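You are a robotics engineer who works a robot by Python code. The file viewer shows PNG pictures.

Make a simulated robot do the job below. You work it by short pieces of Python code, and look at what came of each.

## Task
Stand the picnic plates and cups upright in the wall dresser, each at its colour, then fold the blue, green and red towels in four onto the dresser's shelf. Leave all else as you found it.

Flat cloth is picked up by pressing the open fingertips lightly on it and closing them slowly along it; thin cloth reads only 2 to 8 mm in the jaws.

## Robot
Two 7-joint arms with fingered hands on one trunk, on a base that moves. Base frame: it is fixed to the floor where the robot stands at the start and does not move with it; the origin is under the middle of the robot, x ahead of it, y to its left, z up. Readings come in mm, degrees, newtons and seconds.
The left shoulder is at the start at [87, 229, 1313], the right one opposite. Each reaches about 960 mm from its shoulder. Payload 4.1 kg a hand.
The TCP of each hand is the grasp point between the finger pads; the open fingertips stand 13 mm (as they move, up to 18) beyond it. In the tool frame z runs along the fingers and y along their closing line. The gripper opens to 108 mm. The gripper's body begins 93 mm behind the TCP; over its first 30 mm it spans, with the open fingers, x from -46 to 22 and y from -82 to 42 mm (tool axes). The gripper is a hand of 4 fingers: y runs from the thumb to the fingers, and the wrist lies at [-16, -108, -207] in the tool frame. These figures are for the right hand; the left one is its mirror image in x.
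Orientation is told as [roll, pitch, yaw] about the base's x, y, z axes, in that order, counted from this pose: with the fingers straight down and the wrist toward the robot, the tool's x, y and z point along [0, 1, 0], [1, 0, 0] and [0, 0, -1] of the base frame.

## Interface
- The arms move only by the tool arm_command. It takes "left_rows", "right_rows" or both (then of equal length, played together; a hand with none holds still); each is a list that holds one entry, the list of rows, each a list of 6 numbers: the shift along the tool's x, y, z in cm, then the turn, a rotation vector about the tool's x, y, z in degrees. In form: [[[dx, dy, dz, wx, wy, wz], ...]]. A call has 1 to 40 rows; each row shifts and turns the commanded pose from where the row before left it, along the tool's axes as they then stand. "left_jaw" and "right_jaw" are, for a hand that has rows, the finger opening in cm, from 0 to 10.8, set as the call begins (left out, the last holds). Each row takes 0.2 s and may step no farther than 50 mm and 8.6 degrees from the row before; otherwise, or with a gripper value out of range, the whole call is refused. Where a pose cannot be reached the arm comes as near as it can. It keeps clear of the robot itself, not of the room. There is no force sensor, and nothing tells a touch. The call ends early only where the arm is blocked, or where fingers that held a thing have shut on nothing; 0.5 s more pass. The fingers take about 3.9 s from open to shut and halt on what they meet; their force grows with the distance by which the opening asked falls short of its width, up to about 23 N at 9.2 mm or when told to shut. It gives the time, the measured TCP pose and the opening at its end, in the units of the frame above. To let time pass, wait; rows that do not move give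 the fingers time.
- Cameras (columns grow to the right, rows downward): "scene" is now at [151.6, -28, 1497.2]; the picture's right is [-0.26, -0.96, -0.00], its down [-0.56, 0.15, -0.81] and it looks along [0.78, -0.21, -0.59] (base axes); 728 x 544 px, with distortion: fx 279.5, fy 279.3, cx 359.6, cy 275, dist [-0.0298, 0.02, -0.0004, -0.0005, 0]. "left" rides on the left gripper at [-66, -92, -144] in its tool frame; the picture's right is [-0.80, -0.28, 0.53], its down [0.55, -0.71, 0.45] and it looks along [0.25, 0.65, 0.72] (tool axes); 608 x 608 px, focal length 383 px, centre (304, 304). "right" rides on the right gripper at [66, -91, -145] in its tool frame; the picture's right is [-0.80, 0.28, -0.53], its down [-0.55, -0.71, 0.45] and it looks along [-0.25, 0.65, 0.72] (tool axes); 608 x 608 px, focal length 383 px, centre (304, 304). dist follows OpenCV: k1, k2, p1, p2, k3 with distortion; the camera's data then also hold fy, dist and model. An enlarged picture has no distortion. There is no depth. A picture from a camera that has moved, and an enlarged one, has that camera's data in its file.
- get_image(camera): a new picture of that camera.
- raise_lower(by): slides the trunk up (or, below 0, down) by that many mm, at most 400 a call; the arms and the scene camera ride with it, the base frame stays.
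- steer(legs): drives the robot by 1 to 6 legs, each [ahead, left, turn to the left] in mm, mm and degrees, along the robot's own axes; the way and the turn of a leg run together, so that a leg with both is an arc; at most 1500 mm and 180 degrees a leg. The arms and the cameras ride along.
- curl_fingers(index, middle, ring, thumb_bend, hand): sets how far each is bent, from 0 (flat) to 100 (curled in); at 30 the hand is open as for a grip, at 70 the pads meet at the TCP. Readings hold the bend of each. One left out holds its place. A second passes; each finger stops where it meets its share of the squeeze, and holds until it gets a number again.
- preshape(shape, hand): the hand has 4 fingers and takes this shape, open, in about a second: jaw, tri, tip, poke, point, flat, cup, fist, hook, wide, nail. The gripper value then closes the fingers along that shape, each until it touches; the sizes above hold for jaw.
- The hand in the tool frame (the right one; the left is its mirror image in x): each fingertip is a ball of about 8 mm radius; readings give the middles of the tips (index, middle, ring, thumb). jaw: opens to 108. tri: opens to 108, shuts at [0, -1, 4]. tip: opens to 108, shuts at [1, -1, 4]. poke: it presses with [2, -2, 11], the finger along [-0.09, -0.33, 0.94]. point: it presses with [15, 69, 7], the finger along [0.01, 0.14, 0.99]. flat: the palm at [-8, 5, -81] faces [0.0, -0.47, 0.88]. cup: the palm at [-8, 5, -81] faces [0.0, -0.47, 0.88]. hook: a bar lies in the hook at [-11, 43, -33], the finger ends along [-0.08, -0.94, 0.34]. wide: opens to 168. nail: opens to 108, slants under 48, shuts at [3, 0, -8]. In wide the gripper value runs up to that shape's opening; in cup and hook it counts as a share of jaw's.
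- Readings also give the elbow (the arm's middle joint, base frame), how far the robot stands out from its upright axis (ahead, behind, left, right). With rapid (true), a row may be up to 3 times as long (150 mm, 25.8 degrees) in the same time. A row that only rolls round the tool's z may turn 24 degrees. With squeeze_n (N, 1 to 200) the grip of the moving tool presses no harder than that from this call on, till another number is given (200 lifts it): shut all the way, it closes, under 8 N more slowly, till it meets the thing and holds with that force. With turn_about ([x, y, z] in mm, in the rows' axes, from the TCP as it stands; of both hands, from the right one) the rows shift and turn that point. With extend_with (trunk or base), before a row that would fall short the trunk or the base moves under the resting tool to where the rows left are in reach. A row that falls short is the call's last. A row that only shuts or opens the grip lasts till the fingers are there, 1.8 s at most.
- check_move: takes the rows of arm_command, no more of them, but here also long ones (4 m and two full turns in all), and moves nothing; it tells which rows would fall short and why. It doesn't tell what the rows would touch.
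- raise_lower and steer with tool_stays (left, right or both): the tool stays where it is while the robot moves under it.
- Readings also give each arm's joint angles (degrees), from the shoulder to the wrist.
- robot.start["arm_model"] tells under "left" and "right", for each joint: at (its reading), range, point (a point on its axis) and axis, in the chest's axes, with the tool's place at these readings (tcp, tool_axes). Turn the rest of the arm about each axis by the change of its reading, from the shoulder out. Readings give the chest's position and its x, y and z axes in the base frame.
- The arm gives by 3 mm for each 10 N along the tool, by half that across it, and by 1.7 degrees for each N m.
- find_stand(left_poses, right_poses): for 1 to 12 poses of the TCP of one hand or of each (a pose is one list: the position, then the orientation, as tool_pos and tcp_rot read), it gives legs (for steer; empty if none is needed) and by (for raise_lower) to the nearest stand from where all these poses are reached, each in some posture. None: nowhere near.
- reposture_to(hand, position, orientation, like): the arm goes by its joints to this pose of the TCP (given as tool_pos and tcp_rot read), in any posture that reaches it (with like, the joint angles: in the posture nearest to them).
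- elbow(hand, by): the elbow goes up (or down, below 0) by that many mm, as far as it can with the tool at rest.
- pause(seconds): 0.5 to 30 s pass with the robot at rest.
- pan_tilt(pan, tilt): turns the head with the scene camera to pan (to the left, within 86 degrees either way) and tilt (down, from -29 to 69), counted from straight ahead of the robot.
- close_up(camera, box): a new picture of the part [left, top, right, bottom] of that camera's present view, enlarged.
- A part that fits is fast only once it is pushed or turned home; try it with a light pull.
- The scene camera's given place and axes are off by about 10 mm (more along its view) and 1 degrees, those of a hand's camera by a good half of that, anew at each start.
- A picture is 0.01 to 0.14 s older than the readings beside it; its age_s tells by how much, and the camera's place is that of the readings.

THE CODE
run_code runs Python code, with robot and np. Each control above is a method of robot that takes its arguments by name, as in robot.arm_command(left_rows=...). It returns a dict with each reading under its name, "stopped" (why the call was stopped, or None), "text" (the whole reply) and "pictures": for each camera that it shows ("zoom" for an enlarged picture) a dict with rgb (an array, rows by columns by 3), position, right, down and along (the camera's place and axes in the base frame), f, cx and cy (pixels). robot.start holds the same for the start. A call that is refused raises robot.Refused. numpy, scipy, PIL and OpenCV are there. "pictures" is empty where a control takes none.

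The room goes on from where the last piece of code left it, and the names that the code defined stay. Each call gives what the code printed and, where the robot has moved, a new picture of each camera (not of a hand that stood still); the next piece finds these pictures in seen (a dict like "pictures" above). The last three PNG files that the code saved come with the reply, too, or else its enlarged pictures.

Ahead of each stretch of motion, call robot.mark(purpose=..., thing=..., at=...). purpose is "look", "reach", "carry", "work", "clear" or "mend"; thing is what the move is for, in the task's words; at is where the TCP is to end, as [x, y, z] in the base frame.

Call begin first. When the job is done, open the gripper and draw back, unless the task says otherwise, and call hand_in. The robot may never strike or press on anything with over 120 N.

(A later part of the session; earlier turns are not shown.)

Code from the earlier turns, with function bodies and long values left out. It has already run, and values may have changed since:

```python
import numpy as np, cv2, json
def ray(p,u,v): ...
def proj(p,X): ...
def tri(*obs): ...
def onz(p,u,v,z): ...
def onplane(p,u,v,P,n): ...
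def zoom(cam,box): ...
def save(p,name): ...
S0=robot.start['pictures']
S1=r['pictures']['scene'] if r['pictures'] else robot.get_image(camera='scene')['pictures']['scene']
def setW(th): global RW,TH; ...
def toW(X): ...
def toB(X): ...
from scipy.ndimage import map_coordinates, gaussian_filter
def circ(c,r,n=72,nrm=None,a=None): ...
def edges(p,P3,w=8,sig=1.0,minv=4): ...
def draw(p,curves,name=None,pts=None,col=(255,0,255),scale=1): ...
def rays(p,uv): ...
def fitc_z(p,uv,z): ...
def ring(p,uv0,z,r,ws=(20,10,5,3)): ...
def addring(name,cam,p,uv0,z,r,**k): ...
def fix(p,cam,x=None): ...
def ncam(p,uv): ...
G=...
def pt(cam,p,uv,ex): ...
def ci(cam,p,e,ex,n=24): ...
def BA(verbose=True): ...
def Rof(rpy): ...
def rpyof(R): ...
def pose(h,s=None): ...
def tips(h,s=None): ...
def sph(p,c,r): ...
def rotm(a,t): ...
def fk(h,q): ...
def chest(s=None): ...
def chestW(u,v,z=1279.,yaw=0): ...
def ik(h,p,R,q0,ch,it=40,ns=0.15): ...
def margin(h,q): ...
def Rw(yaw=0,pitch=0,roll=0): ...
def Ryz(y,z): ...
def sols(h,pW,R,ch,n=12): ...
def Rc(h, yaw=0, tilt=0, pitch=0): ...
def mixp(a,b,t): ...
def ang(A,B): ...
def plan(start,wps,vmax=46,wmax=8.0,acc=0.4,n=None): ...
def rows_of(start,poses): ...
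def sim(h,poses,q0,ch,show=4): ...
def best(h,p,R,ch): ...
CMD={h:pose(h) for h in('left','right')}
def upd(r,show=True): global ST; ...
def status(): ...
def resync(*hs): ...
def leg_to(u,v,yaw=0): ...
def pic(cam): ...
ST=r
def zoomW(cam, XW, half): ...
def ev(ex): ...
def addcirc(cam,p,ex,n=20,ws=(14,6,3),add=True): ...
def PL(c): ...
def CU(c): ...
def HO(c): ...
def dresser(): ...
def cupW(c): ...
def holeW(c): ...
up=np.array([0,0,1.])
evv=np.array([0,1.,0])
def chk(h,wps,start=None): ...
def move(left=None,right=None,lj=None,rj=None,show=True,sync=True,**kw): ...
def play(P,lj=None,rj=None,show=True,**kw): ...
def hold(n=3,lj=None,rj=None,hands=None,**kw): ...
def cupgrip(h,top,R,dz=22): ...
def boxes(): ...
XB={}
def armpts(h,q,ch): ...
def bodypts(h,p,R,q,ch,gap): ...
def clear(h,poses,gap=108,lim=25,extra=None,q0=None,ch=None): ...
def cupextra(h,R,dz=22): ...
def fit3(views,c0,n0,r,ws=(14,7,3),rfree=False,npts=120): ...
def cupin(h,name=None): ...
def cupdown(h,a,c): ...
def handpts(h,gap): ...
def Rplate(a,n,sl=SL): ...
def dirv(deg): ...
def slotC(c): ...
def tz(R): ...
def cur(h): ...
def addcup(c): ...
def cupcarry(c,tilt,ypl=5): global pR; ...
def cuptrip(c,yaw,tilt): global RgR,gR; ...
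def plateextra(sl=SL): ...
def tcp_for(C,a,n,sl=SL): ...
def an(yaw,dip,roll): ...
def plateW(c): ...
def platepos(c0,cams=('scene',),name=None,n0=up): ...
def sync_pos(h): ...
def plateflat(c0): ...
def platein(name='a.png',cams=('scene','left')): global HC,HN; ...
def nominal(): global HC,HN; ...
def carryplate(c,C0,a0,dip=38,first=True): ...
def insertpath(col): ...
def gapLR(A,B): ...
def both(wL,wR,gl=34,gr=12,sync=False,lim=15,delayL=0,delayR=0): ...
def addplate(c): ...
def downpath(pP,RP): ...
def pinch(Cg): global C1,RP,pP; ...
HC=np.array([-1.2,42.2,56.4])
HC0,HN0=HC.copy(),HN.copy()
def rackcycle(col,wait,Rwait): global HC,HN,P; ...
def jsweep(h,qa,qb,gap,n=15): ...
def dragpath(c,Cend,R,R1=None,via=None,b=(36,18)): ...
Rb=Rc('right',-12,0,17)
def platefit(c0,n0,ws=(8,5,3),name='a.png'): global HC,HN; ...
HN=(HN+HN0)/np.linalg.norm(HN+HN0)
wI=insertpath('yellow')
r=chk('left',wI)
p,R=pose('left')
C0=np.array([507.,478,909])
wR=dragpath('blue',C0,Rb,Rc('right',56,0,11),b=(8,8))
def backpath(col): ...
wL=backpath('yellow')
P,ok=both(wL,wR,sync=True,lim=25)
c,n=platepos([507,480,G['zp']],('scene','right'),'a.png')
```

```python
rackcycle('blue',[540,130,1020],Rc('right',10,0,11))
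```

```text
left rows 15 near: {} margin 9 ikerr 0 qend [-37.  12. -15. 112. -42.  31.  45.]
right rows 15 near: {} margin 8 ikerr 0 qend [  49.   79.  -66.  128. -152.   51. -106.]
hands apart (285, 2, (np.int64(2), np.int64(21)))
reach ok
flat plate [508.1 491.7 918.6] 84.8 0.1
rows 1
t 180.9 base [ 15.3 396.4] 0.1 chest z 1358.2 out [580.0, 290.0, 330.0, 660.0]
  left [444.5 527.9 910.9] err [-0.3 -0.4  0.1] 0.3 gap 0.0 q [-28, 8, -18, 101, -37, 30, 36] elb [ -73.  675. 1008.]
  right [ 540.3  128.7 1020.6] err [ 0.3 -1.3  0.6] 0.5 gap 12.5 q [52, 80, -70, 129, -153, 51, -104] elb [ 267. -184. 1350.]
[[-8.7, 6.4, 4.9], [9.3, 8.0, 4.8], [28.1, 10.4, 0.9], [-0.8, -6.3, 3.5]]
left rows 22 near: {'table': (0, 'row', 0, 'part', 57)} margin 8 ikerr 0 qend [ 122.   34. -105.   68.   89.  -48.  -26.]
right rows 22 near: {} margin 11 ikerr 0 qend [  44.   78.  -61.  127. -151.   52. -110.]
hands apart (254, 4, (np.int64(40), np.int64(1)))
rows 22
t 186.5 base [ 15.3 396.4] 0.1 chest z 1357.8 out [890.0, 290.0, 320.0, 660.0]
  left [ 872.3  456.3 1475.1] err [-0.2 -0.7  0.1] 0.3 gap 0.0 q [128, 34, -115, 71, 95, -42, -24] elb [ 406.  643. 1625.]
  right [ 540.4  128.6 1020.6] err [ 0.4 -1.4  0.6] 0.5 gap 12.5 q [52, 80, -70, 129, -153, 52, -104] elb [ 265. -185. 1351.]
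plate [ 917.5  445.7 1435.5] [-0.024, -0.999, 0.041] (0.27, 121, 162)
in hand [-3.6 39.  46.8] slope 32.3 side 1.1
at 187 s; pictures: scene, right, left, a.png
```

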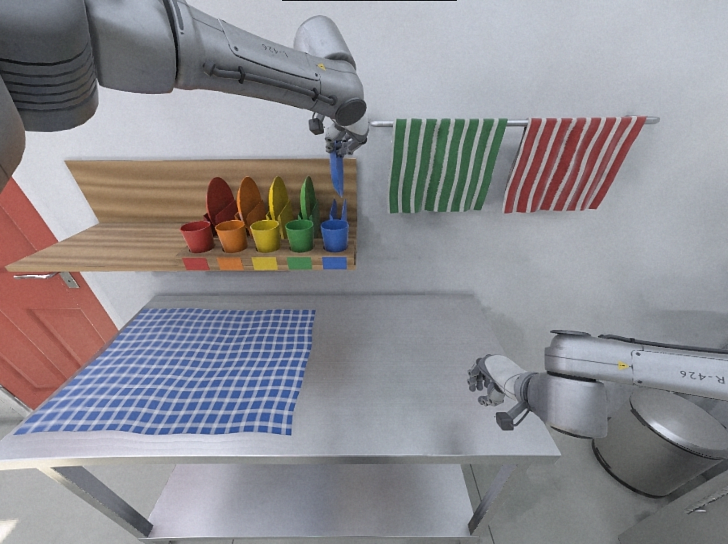

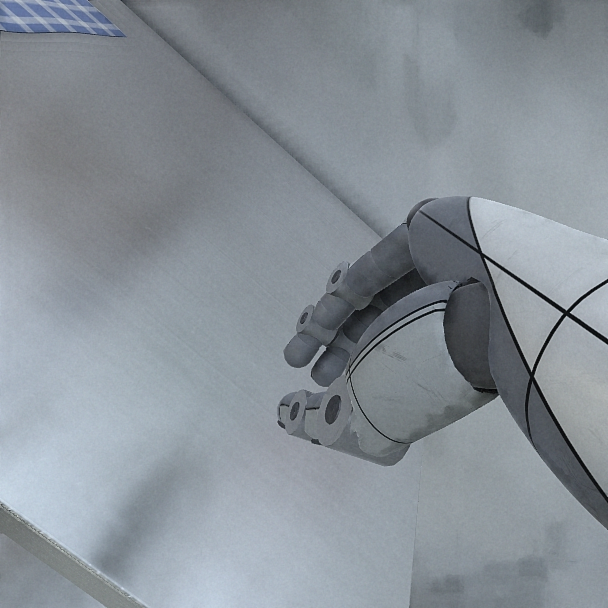

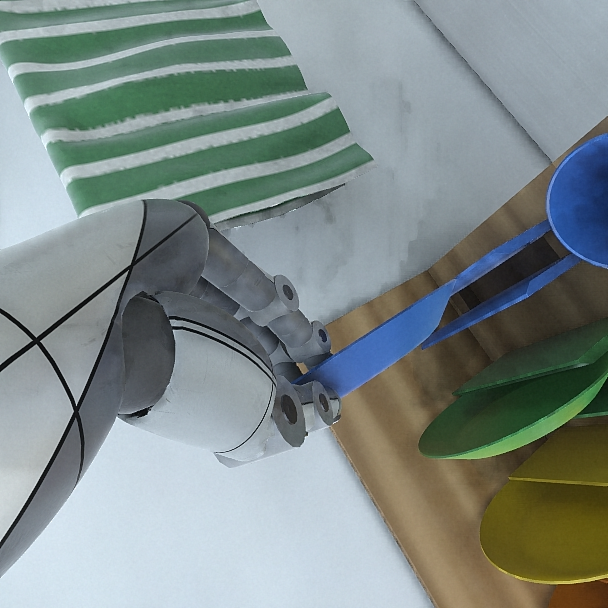

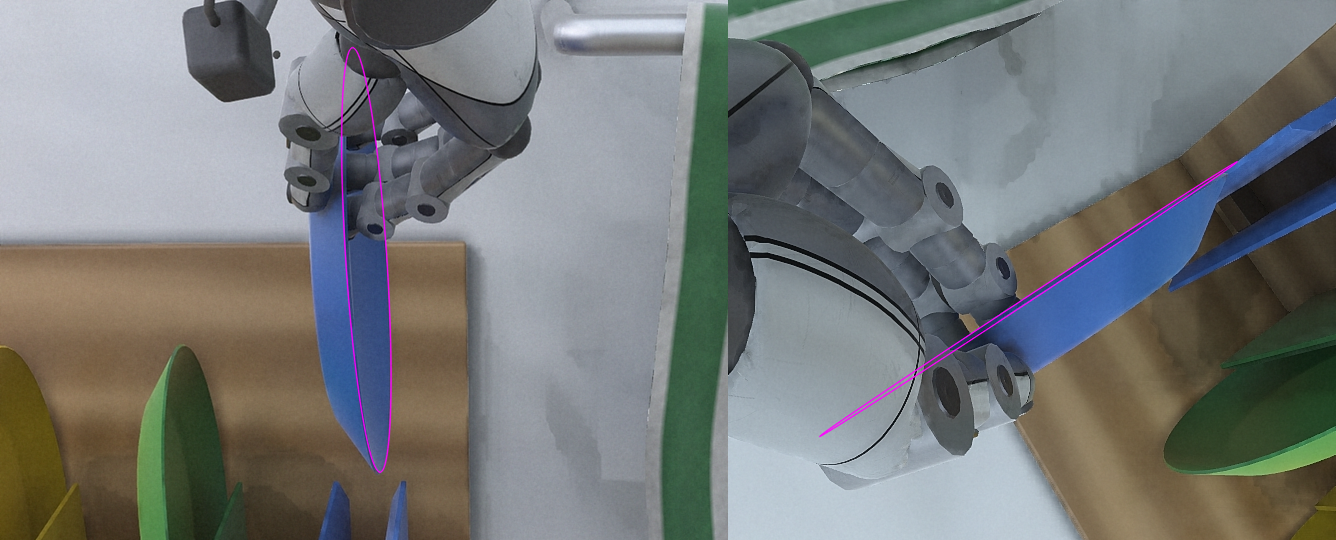

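```python
HC=np.array([-0.8,41.9,56.0]);HN=(HN+HN0)/np.linalg.norm(HN+HN0)
wI=insertpath('blue');r=chk('left',wI);assert 'every row' in r['text']
clear('left',plan(CMD['left'],wI),32,30)
move(left=wI)
p,R=pose('left');assert abs(toW(p-CMD['left'][0])).max()<3
robot.mark(purpose='clear',thing='blue plate',at=CMD['left'][0].tolist())
hold(1,lj=32,show=False)
```

```text
every row is in reach
left fingertips at the last pose, as now bent (base frame): [[1006.0, 133.0, 1338.0], [1017.0, 129.0, 1352.0], [1024.0, 121.0, 1368.0], [1009.0, 144.0, 1350.0]]
left rows 9 near: {'div0': (19, 'row', 8, 'part', 0)} margin 35 ikerr 0 qend [ 110.   31. -104.   68.   72.  -45.  -17.]
rows 9
t 189.0 base [ 15.3 396.4] 0.1 chest z 1358.1 out [930.0, 290.0, 310.0, 660.0]
  left [ 908.8  456.2 1349.1] err [-0.5 -0.1  0.4] 0.2 gap 0.0 q [119, 29, -122, 70, 82, -34, -11] elb [ 444.  627. 1567.]
  right [ 540.2  128.6 1020.7] err [ 0.2 -1.4  0.7] 0.5 gap 12.5 q [52, 80, -70, 129, -153, 52, -104] elb [ 265. -185. 1351.]
at 191 s; pictures: scene, left
```

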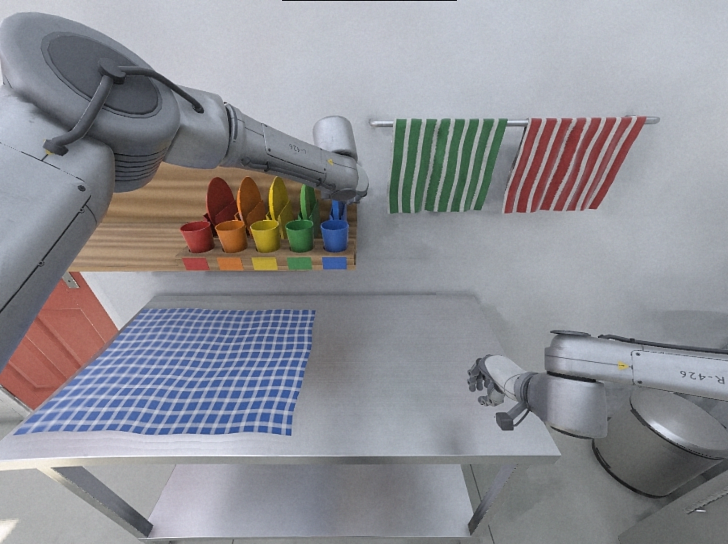

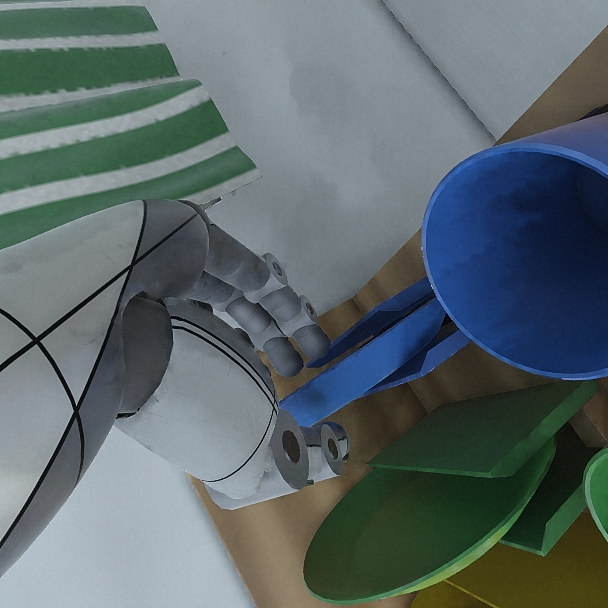

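```python
addplate('blue')
R0w=Rc('left',0,0,1)
p=cur('left');a,_=an(0,38,-90)
wL=[(p-60*a-4*evv,None,0,35),(*tcp_for([700,600,1390],*an(-25,35,-60)),0,120),([680,711,1000],R0w)]
P=plan(CMD['left'],wL);del XB['plblue'];clear('left',P,32,30);addplate('blue');print(robot.check_move(left_rows=[rows_of(CMD['left'],P)])['text'][:200])
qa=np.array(ST['right_joint angles'])
for tgt in([680,81,1000],[640,40,1000]):
    qb,e,_=ik('right',toB(tgt),R0w,[20,55,-30,105,40,-60,60],chest(),40,.03);print(qb,e)
    jsweep('right',qa,qb,12)
```

```text
left rows 19 near: {'div0': (26, 'row', 0, 'part', 0)} margin 13 ikerr 0 qend [ 62.  69. -90. 109.  31. -47.  84.]
every row is in reach
left fingertips at the last pose, as now bent (base frame): [[894.0, 436.0, 996.0], [899.0, 452.0, 996.0], [906.0, 469.0, 1000.0], [852.0, 461.0, 997.0]]
[ 31.5  54.1 -41.9 107.8  31.4 -67.3  52.9] 1.7108980468885648e-13
[ 537.  130. 1023.] low 1009
[ 488.  256. 1058.] low 1029
[ 499.  332. 1164.] low 1110
[ 574.  324. 1265.] low 1175
[ 671.  248. 1294.] low 1163
[ 738.  154. 1233.] low 1143
[ 741.   90. 1116.] low 1103
[ 680.   81. 1000.] low 988
{}
[ 24.3  60.4 -38.  113.6  32.6 -64.5  52.5] 6.342070896476629e-13
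[ 537.  130. 1023.] low 1009
[ 481.  251. 1056.] low 1027
[ 487.  322. 1159.] low 1106
[ 558.  311. 1257.] low 1173
[ 650.  231. 1285.] low 1162
[ 710.  131. 1225.] low 1141
[ 706.   59. 1112.] low 1100
[ 640.   40. 1000.] low 988
{}
at 191 s; pictures: scene
```

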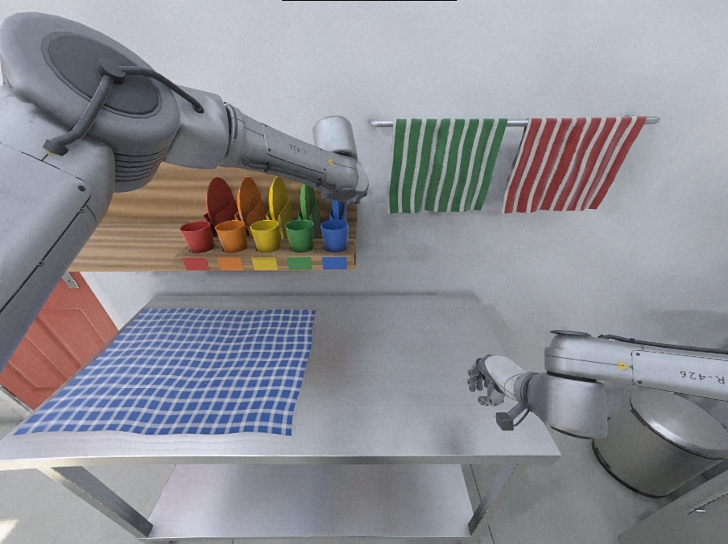

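```python
robot.mark(purpose='reach',thing='blue towel',at=toB([680,711,1000]).tolist())
play({'left':P[:4]},show=False);play({'left':P[4:]},lj=50)
tgt=[660,75,1000];qb,e,_=ik('right',toB(tgt),R0w,[20,55,-30,105,40,-60,60],chest(),40,.03)
robot.mark(purpose='reach',thing='blue towel',at=toB(tgt).tolist())
try:
    r=robot.reposture_to(hand='right',position=toB(tgt).tolist(),orientation=rpyof(R0w).tolist(),like=qb.tolist());CMD['right']=(toB(tgt),R0w);upd(r)
except robot.Refused as ex: print('refused',ex)
```

```text
rows 15
t 197.0 base [ 15.3 396.4] 0.1 chest z 1358.7 out [730.0, 290.0, 620.0, 660.0]
  left [678.9 713.  999.4] err [-1.1  2.  -0.6] 0.1 gap 49.5 q [75, 70, -109, 109, 26, -40, 97] elb [ 351.  929. 1386.]
  right [ 540.3  129.6 1020.8] err [ 0.3 -0.4  0.8] 0.5 gap 12.5 q [52, 80, -70, 129, -153, 51, -104] elb [ 265. -185. 1351.]
t 201.9 base [ 15.3 396.4] 0.1 chest z 1358.9 out [730.0, 290.0, 620.0, 610.0]
  left [679.1 713.  999.4] err [-0.9  2.  -0.6] 0.2 gap 49.5 q [75, 70, -109, 109, 26, -40, 97] elb [ 351.  929. 1386.]
  right [ 660.1   75.1 1000. ] err [0.1 0.1 0. ] 0.2 gap 12.5 q [28, 55, -39, 112, 30, -68, 53] elb [ 260. -129. 1173.]
at 202 s; pictures: scene, right, left
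```

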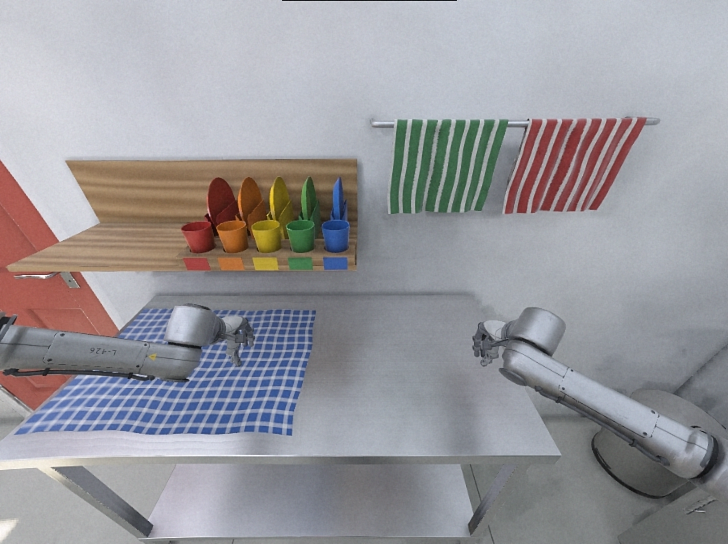

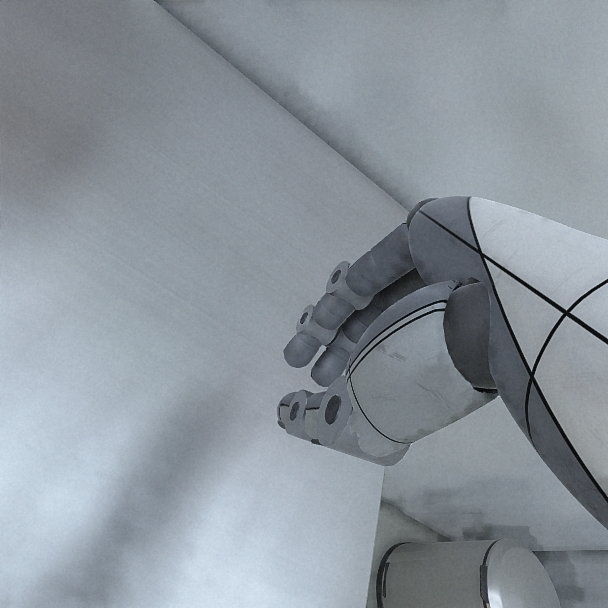

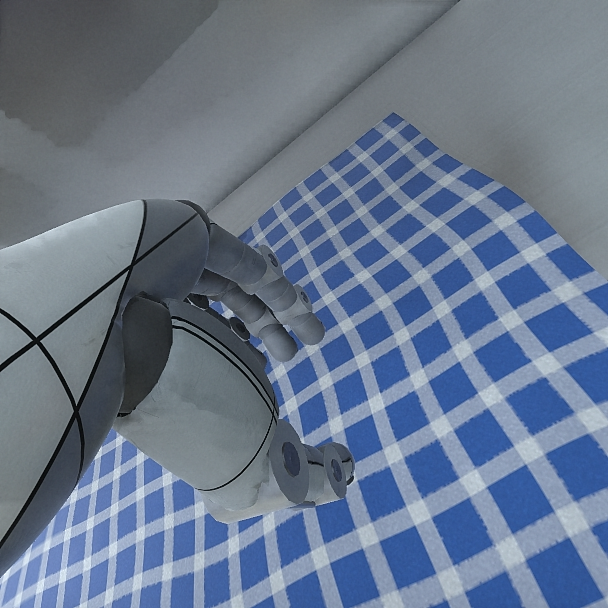

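```python
save(zoom('scene',[160,150,380,290]),'a.png');Srack=pic('scene')
robot.mark(purpose='look',thing='floor beside the table',at=CMD['right'][0].tolist())
r=robot.pan_tilt(pan=50,tilt=64);upd(r,False);Sfl=pic('scene')
```

```text
at 203 s; pictures: scene, a.png
```

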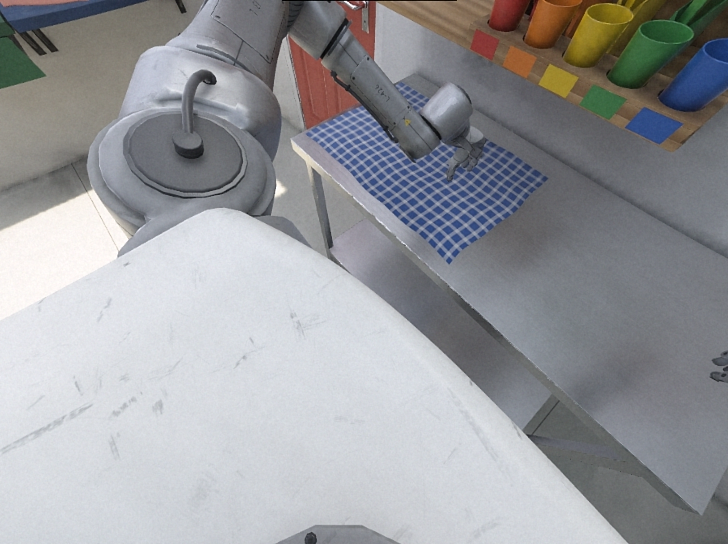

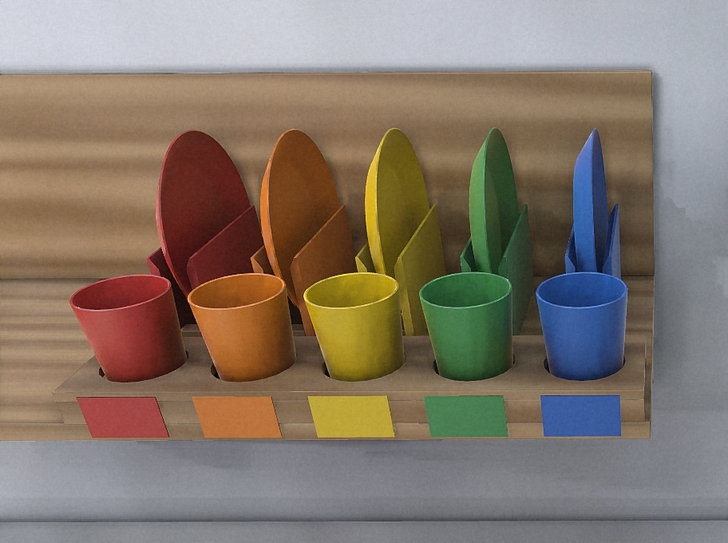

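```python
q=fix(Sfl,'scene')
for uv in[(5,315),(115,258),(5,195),(282,195),(325,255),(600,520),(520,430)]: print(uv,toW(onz(q,*uv,0)),toW(onz(q,*uv,350)))
q=fix(S1,'scene')
for uv in[(145,490),(145,380),(300,543),(145,290),(270,375)]: print('S1',uv,toW(onz(q,*uv,0)))
q=fix(S0['scene'],'scene')
for uv in[(381,514),(100,493),(5,540),(300,543),(535,515),(550,543)]: print('S0',uv,toW(onz(q,*uv,0)))
q2=fix(Srack,'scene')
print('lower shelf',[toW(tri((q,*a),(q2,*b))[0]) for a,b in[((376,500),(478,535))]])
print('cabinet corner',toW(tri((q,650,408),(q2,726,466))[0]))
```

```text
(5, 315) [-1151.   2167.8     0. ] [-863.5 1776.   350. ]
(115, 258) [-544.1 2154.7    0. ] [-394.3 1765.9  350. ]
(5, 195) [-956.3 3188.9    0. ] [-713.  2565.3  350. ]
(282, 195) [ 573.  1890.5    0. ] [ 469.2 1561.7  350. ]
(325, 255) [ 509.7 1287.    -0. ] [ 420.2 1095.1  350. ]
(600, 520) [ 620.8 -521.2    0. ] [ 506.1 -302.6  350. ]
(520, 430) [ 641.9 -110.     0. ] [522.4  15.2 350. ]
S1 (145, 490) [-225.1 1105.2    0. ]
S1 (145, 380) [ -76.6 1757.2    0. ]
S1 (300, 543) [156.2 457.7   0. ]
S1 (145, 290) [ 170.  2810.8    0. ]
S1 (270, 375) [ 485.1 1230.7   -0. ]
S0 (381, 514) [508.2 -38.7   0. ]
S0 (100, 493) [ 504.7 1205.8    0. ]
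S0 (5, 540) [ 364.4 1436.4    0. ]
S0 (300, 543) [397.6 280.7   0. ]
S0 (535, 515) [ 551.3 -682.5    0. ]
S0 (550, 543) [ 470.5 -701.6    0. ]
lower shelf [array([477. , -10.6, 292.6])]
cabinet corner [ 601.8 -742.8  670.9]
at 203 s; pictures: none, as the robot has not moved
```

```python
robot.mark(purpose='reach',thing='blue towel',at=toB([645,1205,1070]).tolist())
upd(robot.pan_tilt(pan=0,tilt=38),False)
upd(robot.steer(legs=[leg_to(-15,890)]),False)
upd(robot.raise_lower(by=70),False);resync();status();print(ST['trunk travel left (down, up)'])
def topview(p,z,ur,vr,s=1.5,grid=50):
    U,V=np.meshgrid(np.arange(ur[1],ur[0],-1/s),np.arange(vr[1],vr[0],-1/s),indexing='ij')
    q=proj(p,toB(np.c_[U.ravel(),V.ravel(),np.full(U.size,z)])).reshape(*U.shape,2).astype(np.float32)-.5
    im=cv2.remap(p['rgb'],q[...,0],q[...,1],cv2.INTER_CUBIC)
    if grid:
        for u in range(int(np.ceil(ur[0]/grid)*grid),int(ur[1]),grid):
            y=int((ur[1]-u)*s);cv2.putText(im,str(u),(2,y+4),0,.4,(255,255,0),1)
            for v in range(int(np.ceil(vr[0]/grid)*grid),int(vr[1]),grid):
                x=int((vr[1]-v)*s);cv2.drawMarker(im,(x,y),(255,255,0),cv2.MARKER_CROSS,5,1)
        for v in range(int(np.ceil(vr[0]/grid)*grid),int(vr[1]),grid): cv2.putText(im,str(v),(int((vr[1]-v)*s)-14,12),0,.4,(255,255,0),1)
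    return im
z=zoomW('scene',[720,890,900],460);Bq=fix(z,'scene');save(topview(Bq,900.5,(440,1020),(520,1270)),'a.png')
```

```text
t 209.6 base [-18.5 884.3] 0.1 chest z 1429.1 out [740.0, 290.0, 610.0, 610.0]
  left [ 649.4 1201.8 1069. ] err [0. 0. 0.] 0.0 gap 49.5 q [75, 70, -110, 109, 26, -40, 97] elb [ 321. 1416. 1456.]
  right [ 630.   563.4 1068.7] err [0. 0. 0.] 0.0 gap 12.5 q [27, 55, -39, 112, 30, -68, 53] elb [ 230.  358. 1242.]
[-936.0, 4.0]
at 210 s; pictures: scene, right, left, a.png
```

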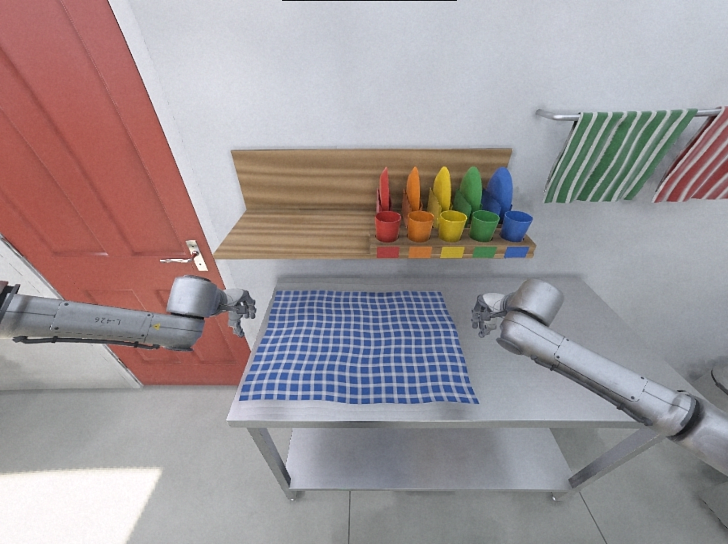

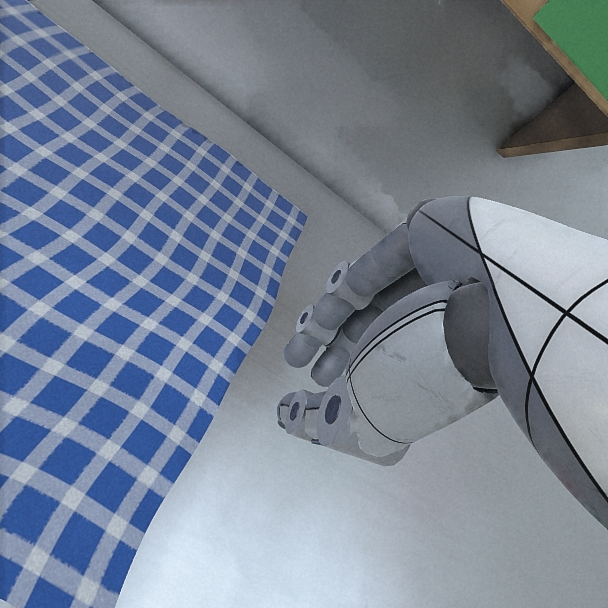

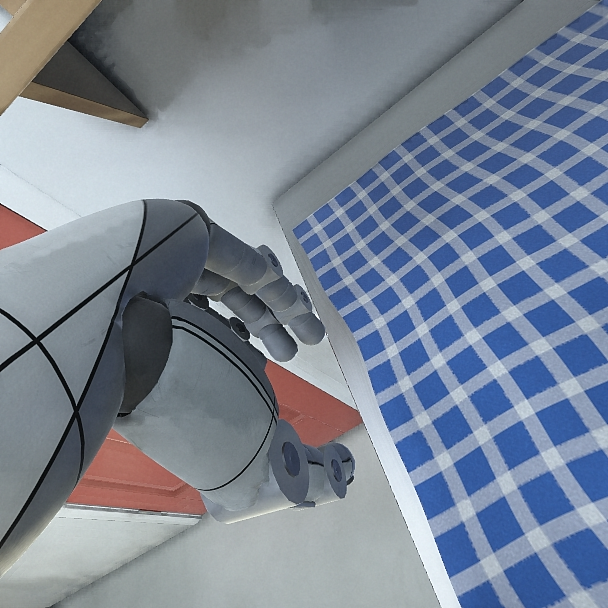

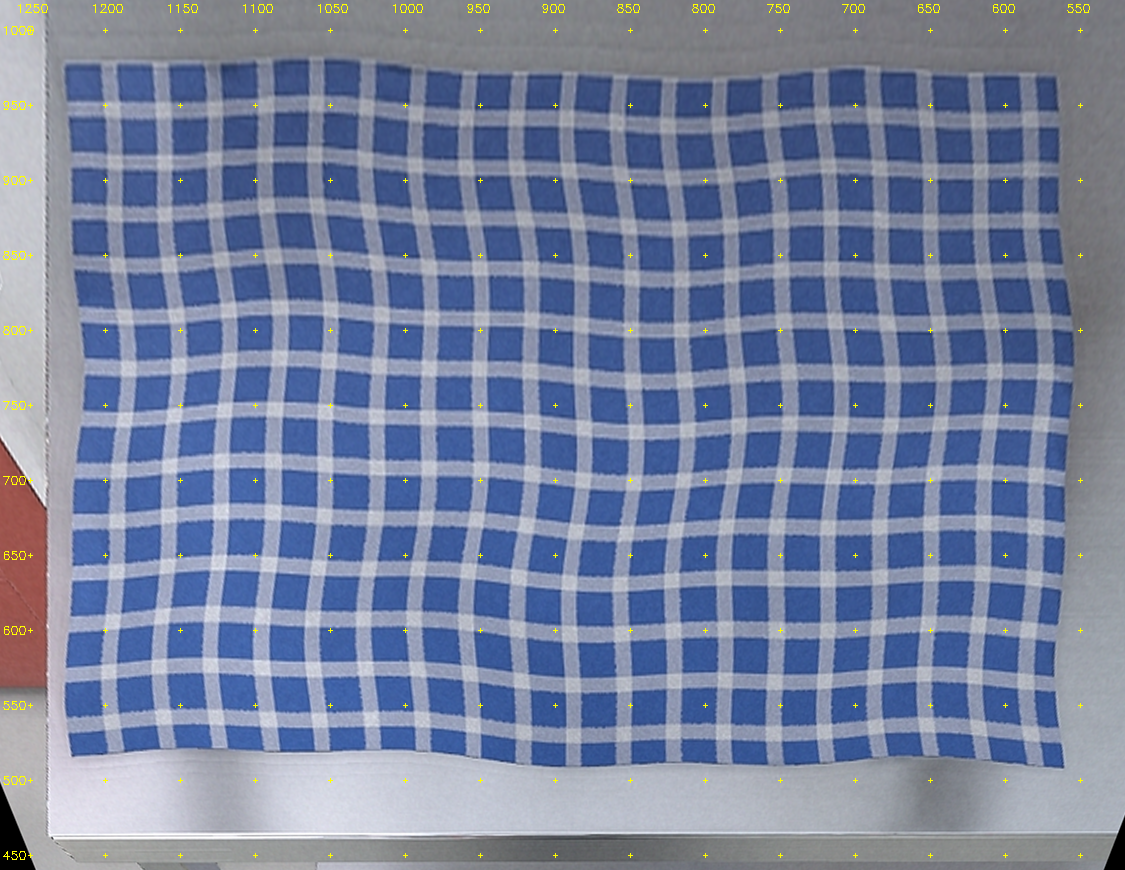

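```python
gL=np.array([747.5,1193,909.5]);gR=np.array([739.5,581,909.5])
robot.mark(purpose='reach',thing='blue towel',at=toB(gL).tolist())
P,ok=both([(gL+[-25,0,70],R0w,0,50),(gL+25*up,R0w)],[(gR+[-25,0,70],R0w,0,50),(gR+25*up,R0w)],70,70,sync=True,lim=25);assert ok
play(P,lj=70,rj=70)
def sweepz(pa,pb,uc,vc,half=25,zs=np.arange(894,912,.5)):
    sc=[]
    for z in zs:
        A=topview(pa,z,(uc-half,uc+half),(vc-half,vc+half),2,0).astype(float).sum(2);B=topview(pb,z,(uc-half,uc+half),(vc-half,vc+half),2,0).astype(float).sum(2)
        A=gaussian_filter(A,2);B=gaussian_filter(B,2);sc.append(np.corrcoef(A.ravel(),B.ravel())[0,1])
    i=int(np.argmax(sc));return zs[i],round(sc[i],2)
pl,pr=fix(pic('left'),'left'),fix(pic('right'),'right');zs_=fix(zoomW('scene',[760,890,900],400),'scene')
for nm,p_,vs in(('L',pl,(1130,1080,1000)),('R',pr,(640,700,780))):
    for v in vs: print(nm,v,sweepz(p_,zs_,760,v),sweepz(p_,zs_,830,v))
print(ST['left_fingertips'],ST['right_fingertips'])
```

```text
left rows 7 near: {'table': (24, 'row', 6, 'part', 12)} margin 37 ikerr 0 qend [  61.   47. -100.   71.   31.  -28.   85.]
right rows 7 near: {'table': (24, 'row', 6, 'part', 12)} margin 35 ikerr 0 qend [ 37.  37. -48.  72.  27. -48.  44.]
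hands apart (337, 0, (np.int64(28), np.int64(28)))
reach ok
rows 7
t 211.5 base [-18.5 884.3] 0.1 chest z 1429.0 out [840.0, 290.0, 530.0, 510.0]
  left [ 747.  1192.9  935.4] err [-0.5 -0.1  0.9] 0.1 gap 69.0 q [65, 48, -108, 72, 28, -25, 94] elb [ 382. 1330. 1344.]
  right [739.2 581.  935.7] err [-0.3 -0.   1.2] 0.3 gap 72.2 q [36, 37, -46, 74, 26, -49, 44] elb [ 301.  460. 1194.]
L 1130 (np.float64(900.5), np.float64(0.99)) (np.float64(902.0), np.float64(0.99))
L 1080 (np.float64(901.0), np.float64(0.77)) (np.float64(901.5), np.float64(0.99))
numpy/lib/_function_base_impl.py:3065: RuntimeWarning: invalid value encountered in divide
  c /= stddev[:, None]
numpy/lib/_function_base_impl.py:3066: RuntimeWarning: invalid value encountered in divide
  c /= stddev[None, :]
L 1000 (np.float64(907.5), np.float64(nan)) (np.float64(902.5), np.float64(0.21))
R 640 (np.float64(900.0), np.float64(0.94)) (np.float64(896.5), np.float64(0.98))
R 700 (np.float64(899.0), np.float64(0.96)) (np.float64(898.5), np.float64(0.99))
R 780 (np.float64(894.0), np.float64(0.06)) (np.float64(901.0), np.float64(0.62))
[[-7.8, 43.4, 3.9], [9.6, 41.2, 4.2], [27.5, 42.9, 0.1], [4.5, -42.7, 3.3]] [[8.5, 43.3, 3.0], [-10.5, 42.6, 5.2], [-28.0, 42.1, -0.6], [-5.1, -43.3, 3.7]]
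at 212 s; pictures: scene, right, left, 405_zoom.png
```

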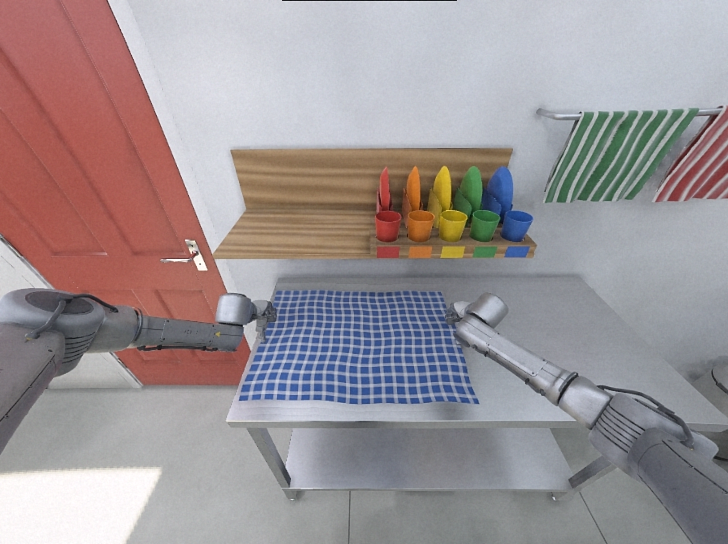

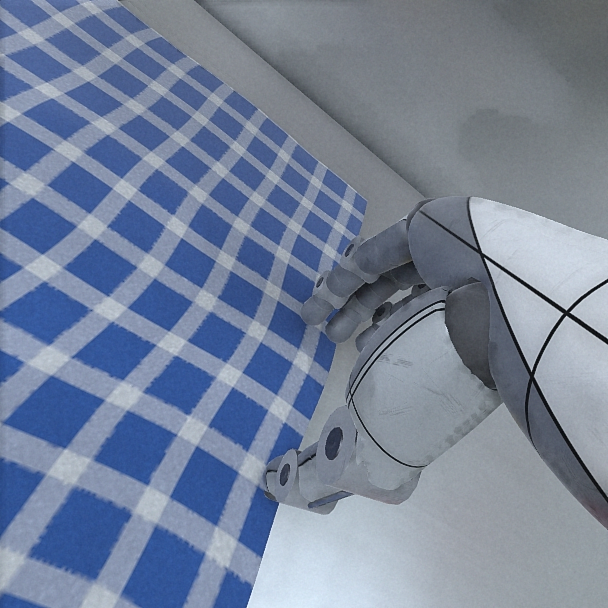

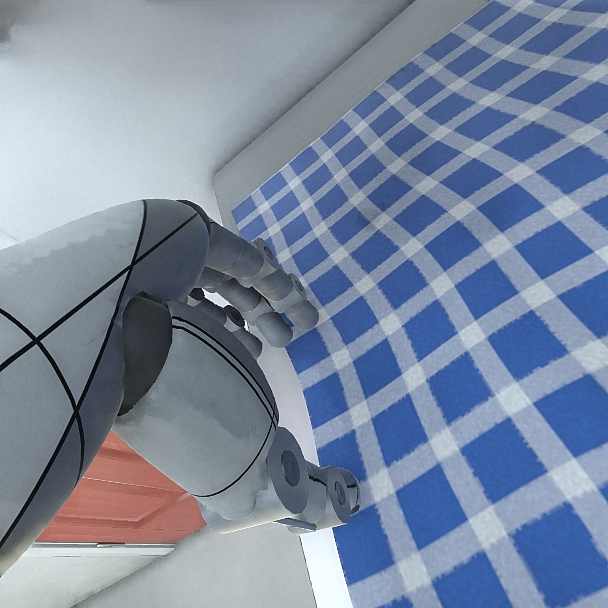

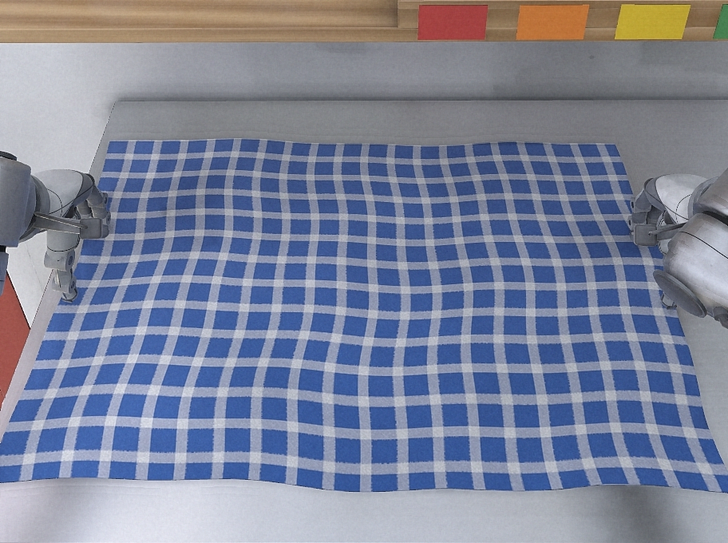

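```python
sync_pos('left');sync_pos('right');gL[2]=gR[2]=908.8
move(left=[(gL,R0w,10)],right=[(gR,R0w,10)])
print(toW(tips('left'))[:,2],toW(tips('right'))[:,2])
```

```text
rows 4
t 212.8 base [-18.5 884.3] 0.1 chest z 1429.4 out [840.0, 290.0, 510.0, 500.0]
  left [ 747.9 1192.9  912.9] err [ 0.4 -0.1  4.1] 0.1 gap 69.0 q [62, 45, -107, 67, 28, -23, 93] elb [ 382. 1319. 1322.]
  right [740.  580.9 913.7] err [ 0.5 -0.1  4.9] 0.2 gap 69.4 q [36, 35, -47, 69, 26, -46, 43] elb [ 305.  474. 1188.]
[909.7 909.4 913.5 908.9] [910.3 911.8 913.9 909.3]
at 213 s; pictures: scene, right, left
```

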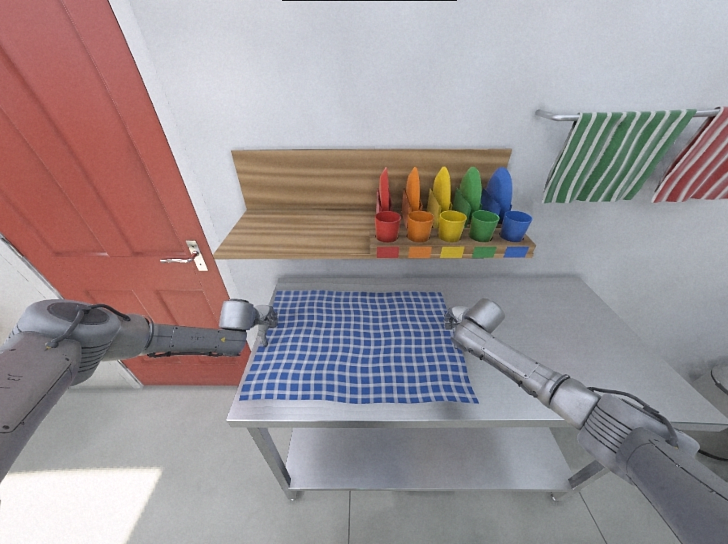

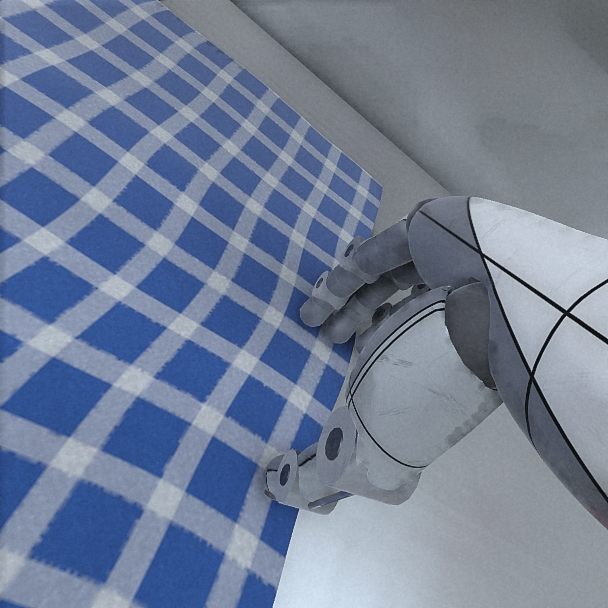

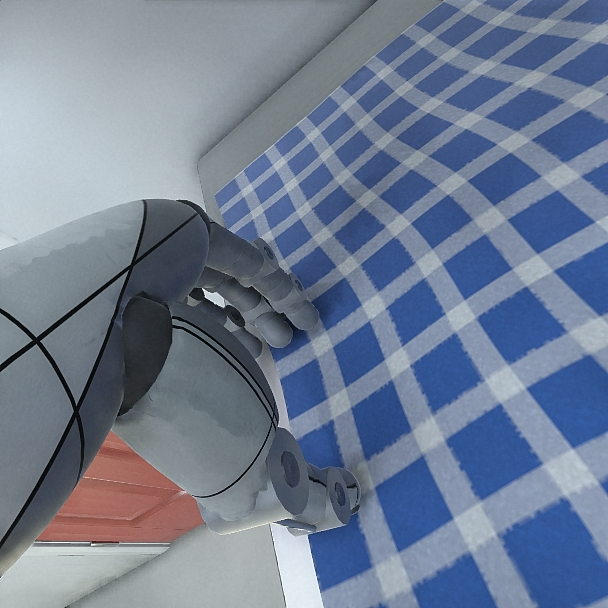

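```python
robot.mark(purpose='work',thing='blue towel',at=toB(gL).tolist())
gL[2]=910.8;gR[2]=911.3
play({'left':[(toB(gL),R0w)]*13,'right':[(toB(gR),R0w)]*13},lj=0,rj=0,squeeze_n=23)
print(ST['left_fingertips'],ST['right_fingertips'])
save(zoomW('scene',[740,890,900],440),'a.png')
```

```text
rows 13
t 216.0 base [-18.5 884.3] 0.1 chest z 1429.1 out [810.0, 290.0, 520.0, 500.0]
  left [ 748.  1193.3  914.3] err [0.5 0.3 3.5] 0.2 gap 0.0 q [62, 45, -107, 67, 27, -24, 93] elb [ 382. 1321. 1323.]
  right [739.9 580.4 913.8] err [ 0.4 -0.6  2.5] 0.4 gap 3.9 q [36, 35, -47, 69, 26, -45, 44] elb [ 302.  472. 1186.]
[[-9.0, 2.1, 3.9], [9.9, 4.9, 5.0], [27.7, -0.2, 1.1], [1.1, -12.7, 4.2]] [[11.0, 9.3, 5.4], [-9.4, 9.7, 3.7], [-26.3, 4.7, -0.2], [1.8, -1.7, -0.6]]
at 216 s; pictures: scene, right, left, a.png
```

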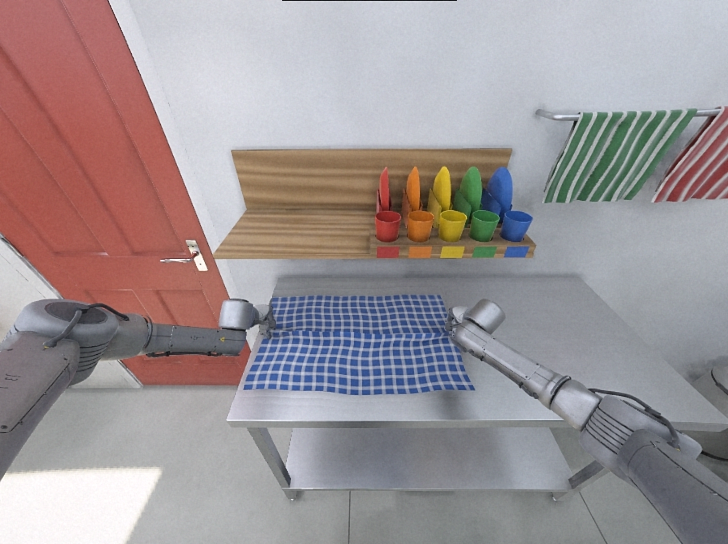

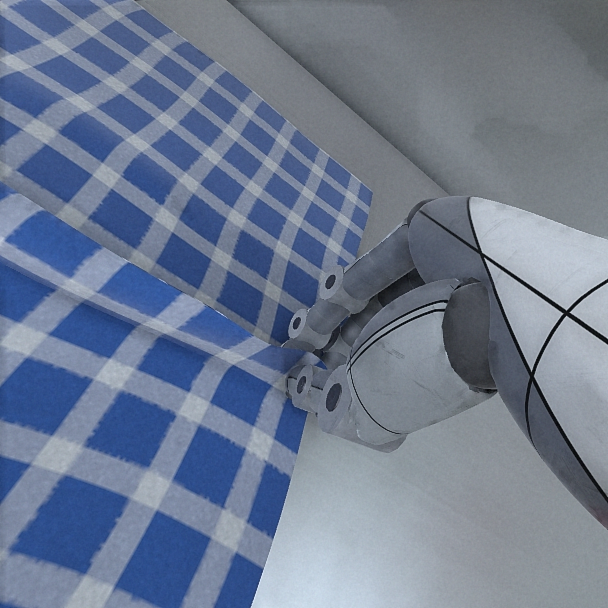

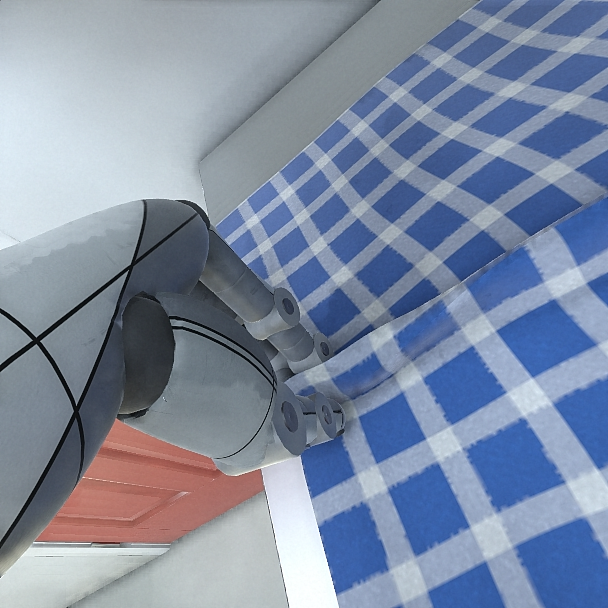

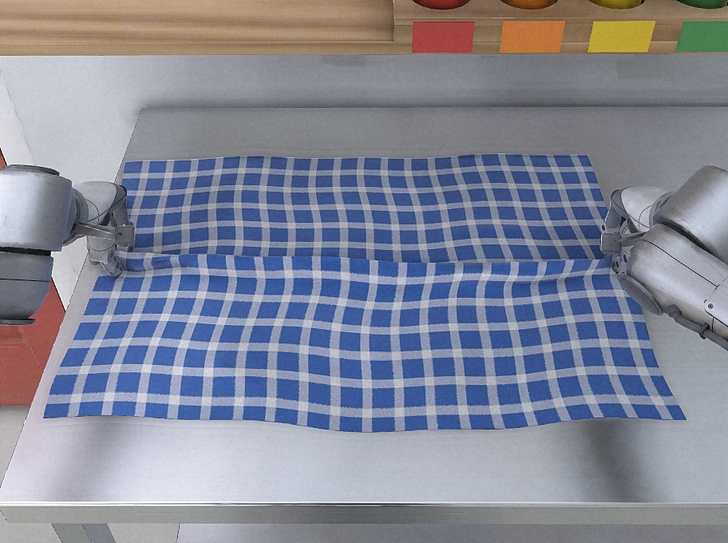

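```python
Bq=fix(zoomW('scene',[720,890,900],460),'scene');save(topview(Bq,900.5,(440,1020),(520,1270)),'a.png')
def line2(pts,vL,vR,RL=None,RR=None):
    wl=[([p[0]+0,vL,p[1]],RL or None,*p[2:]) for p in pts];wr=[([p[0],vR,p[1]],RR or None,*p[2:]) for p in pts];return wl,wr
vL,vR=1193.,581.
pts=[(742,945,18,20),(670,1080,36,70),(560,1150,40,70),(440,1140,36,45),(438,1050,30,0)]
wl,wr=line2(pts,vL,vR);P,ok=both(wl,wr,0,0,sync=True,lim=30)
```

```text
left rows 17 near: {'table': (10, 'row', 0, 'part', 0)} margin 1 ikerr 33 qend [ 44.  82. -93. 138.   1. -60. 102.]
right rows 17 near: {'table': (11, 'row', 0, 'part', 0)} margin 1 ikerr 34 qend [  3.  64. -40. 139.  12. -72.  66.]
hands apart (338, 8, (np.int64(28), np.int64(28)))
reach ok
at 217 s; pictures: scene, a.png
```

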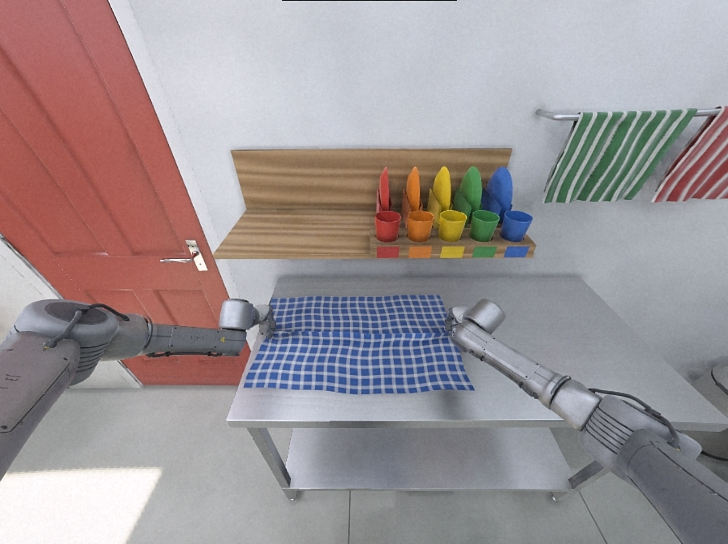

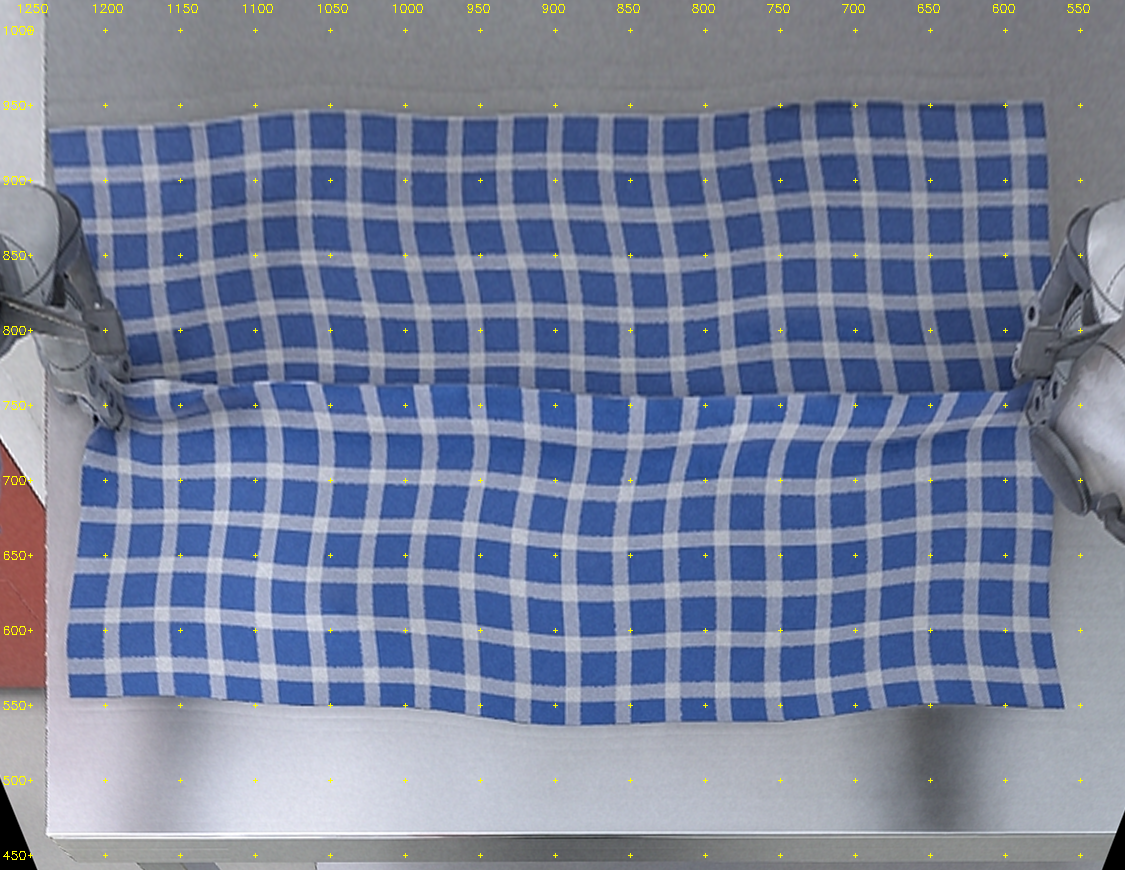

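```python
Rn=Rc('left',0,0,-15)
wl=[([743,vL,945],R0w,16,20),([680,vL+1,1070],R0w,32,70),([560,vL+1,1150],Rn,36)]
wr=[([737,vR,945],R0w,16,20),([674,vR-1,1070],R0w,32,70),([554,vR-1,1150],Rn,36)]
P,ok=both(wl,wr,0,0,sync=True,lim=30);assert ok
robot.mark(purpose='work',thing='blue towel',at=toB([645,vL,922]).tolist())
play(P);print(ST['left_fingertips'],ST['right_fingertips'])
save(zoomW('scene',[560,890,1030],420),'a.png')
```

```text
left rows 12 near: {'table': (10, 'row', 0, 'part', 0)} margin 20 ikerr 0 qend [ 79.  78. -97. 124.  61. -56.  74.]
right rows 12 near: {'table': (11, 'row', 0, 'part', 0)} margin 21 ikerr 0 qend [ 36.  63. -37. 123.  55. -88.  57.]
hands apart (336, 10, (np.int64(28), np.int64(28)))
reach ok
rows 12
t 220.4 base [-18.5 884.3] 0.1 chest z 1429.5 out [640.0, 290.0, 620.0, 630.0]
  left [ 561.1 1190.5 1150. ] err [ 1.1 -3.5  0. ] 0.3 gap 0.0 q [94, 77, -117, 125, 59, -47, 81] elb [ 294. 1421. 1549.]
  right [ 554.2  579.8 1149.9] err [ 0.2 -0.2 -0.1] 0.2 gap 2.3 q [35, 62, -35, 124, 54, -90, 56] elb [ 251.  340. 1299.]
[[-10.9, 2.7, 4.7], [9.0, 1.8, 3.3], [27.7, -0.2, 1.1], [-1.3, -8.5, 4.5]] [[11.8, 9.8, 4.8], [-10.4, 8.5, 3.6], [-27.5, 2.4, 0.3], [1.8, -1.7, -0.6]]
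at 221 s; pictures: scene, right, left, a.png
```

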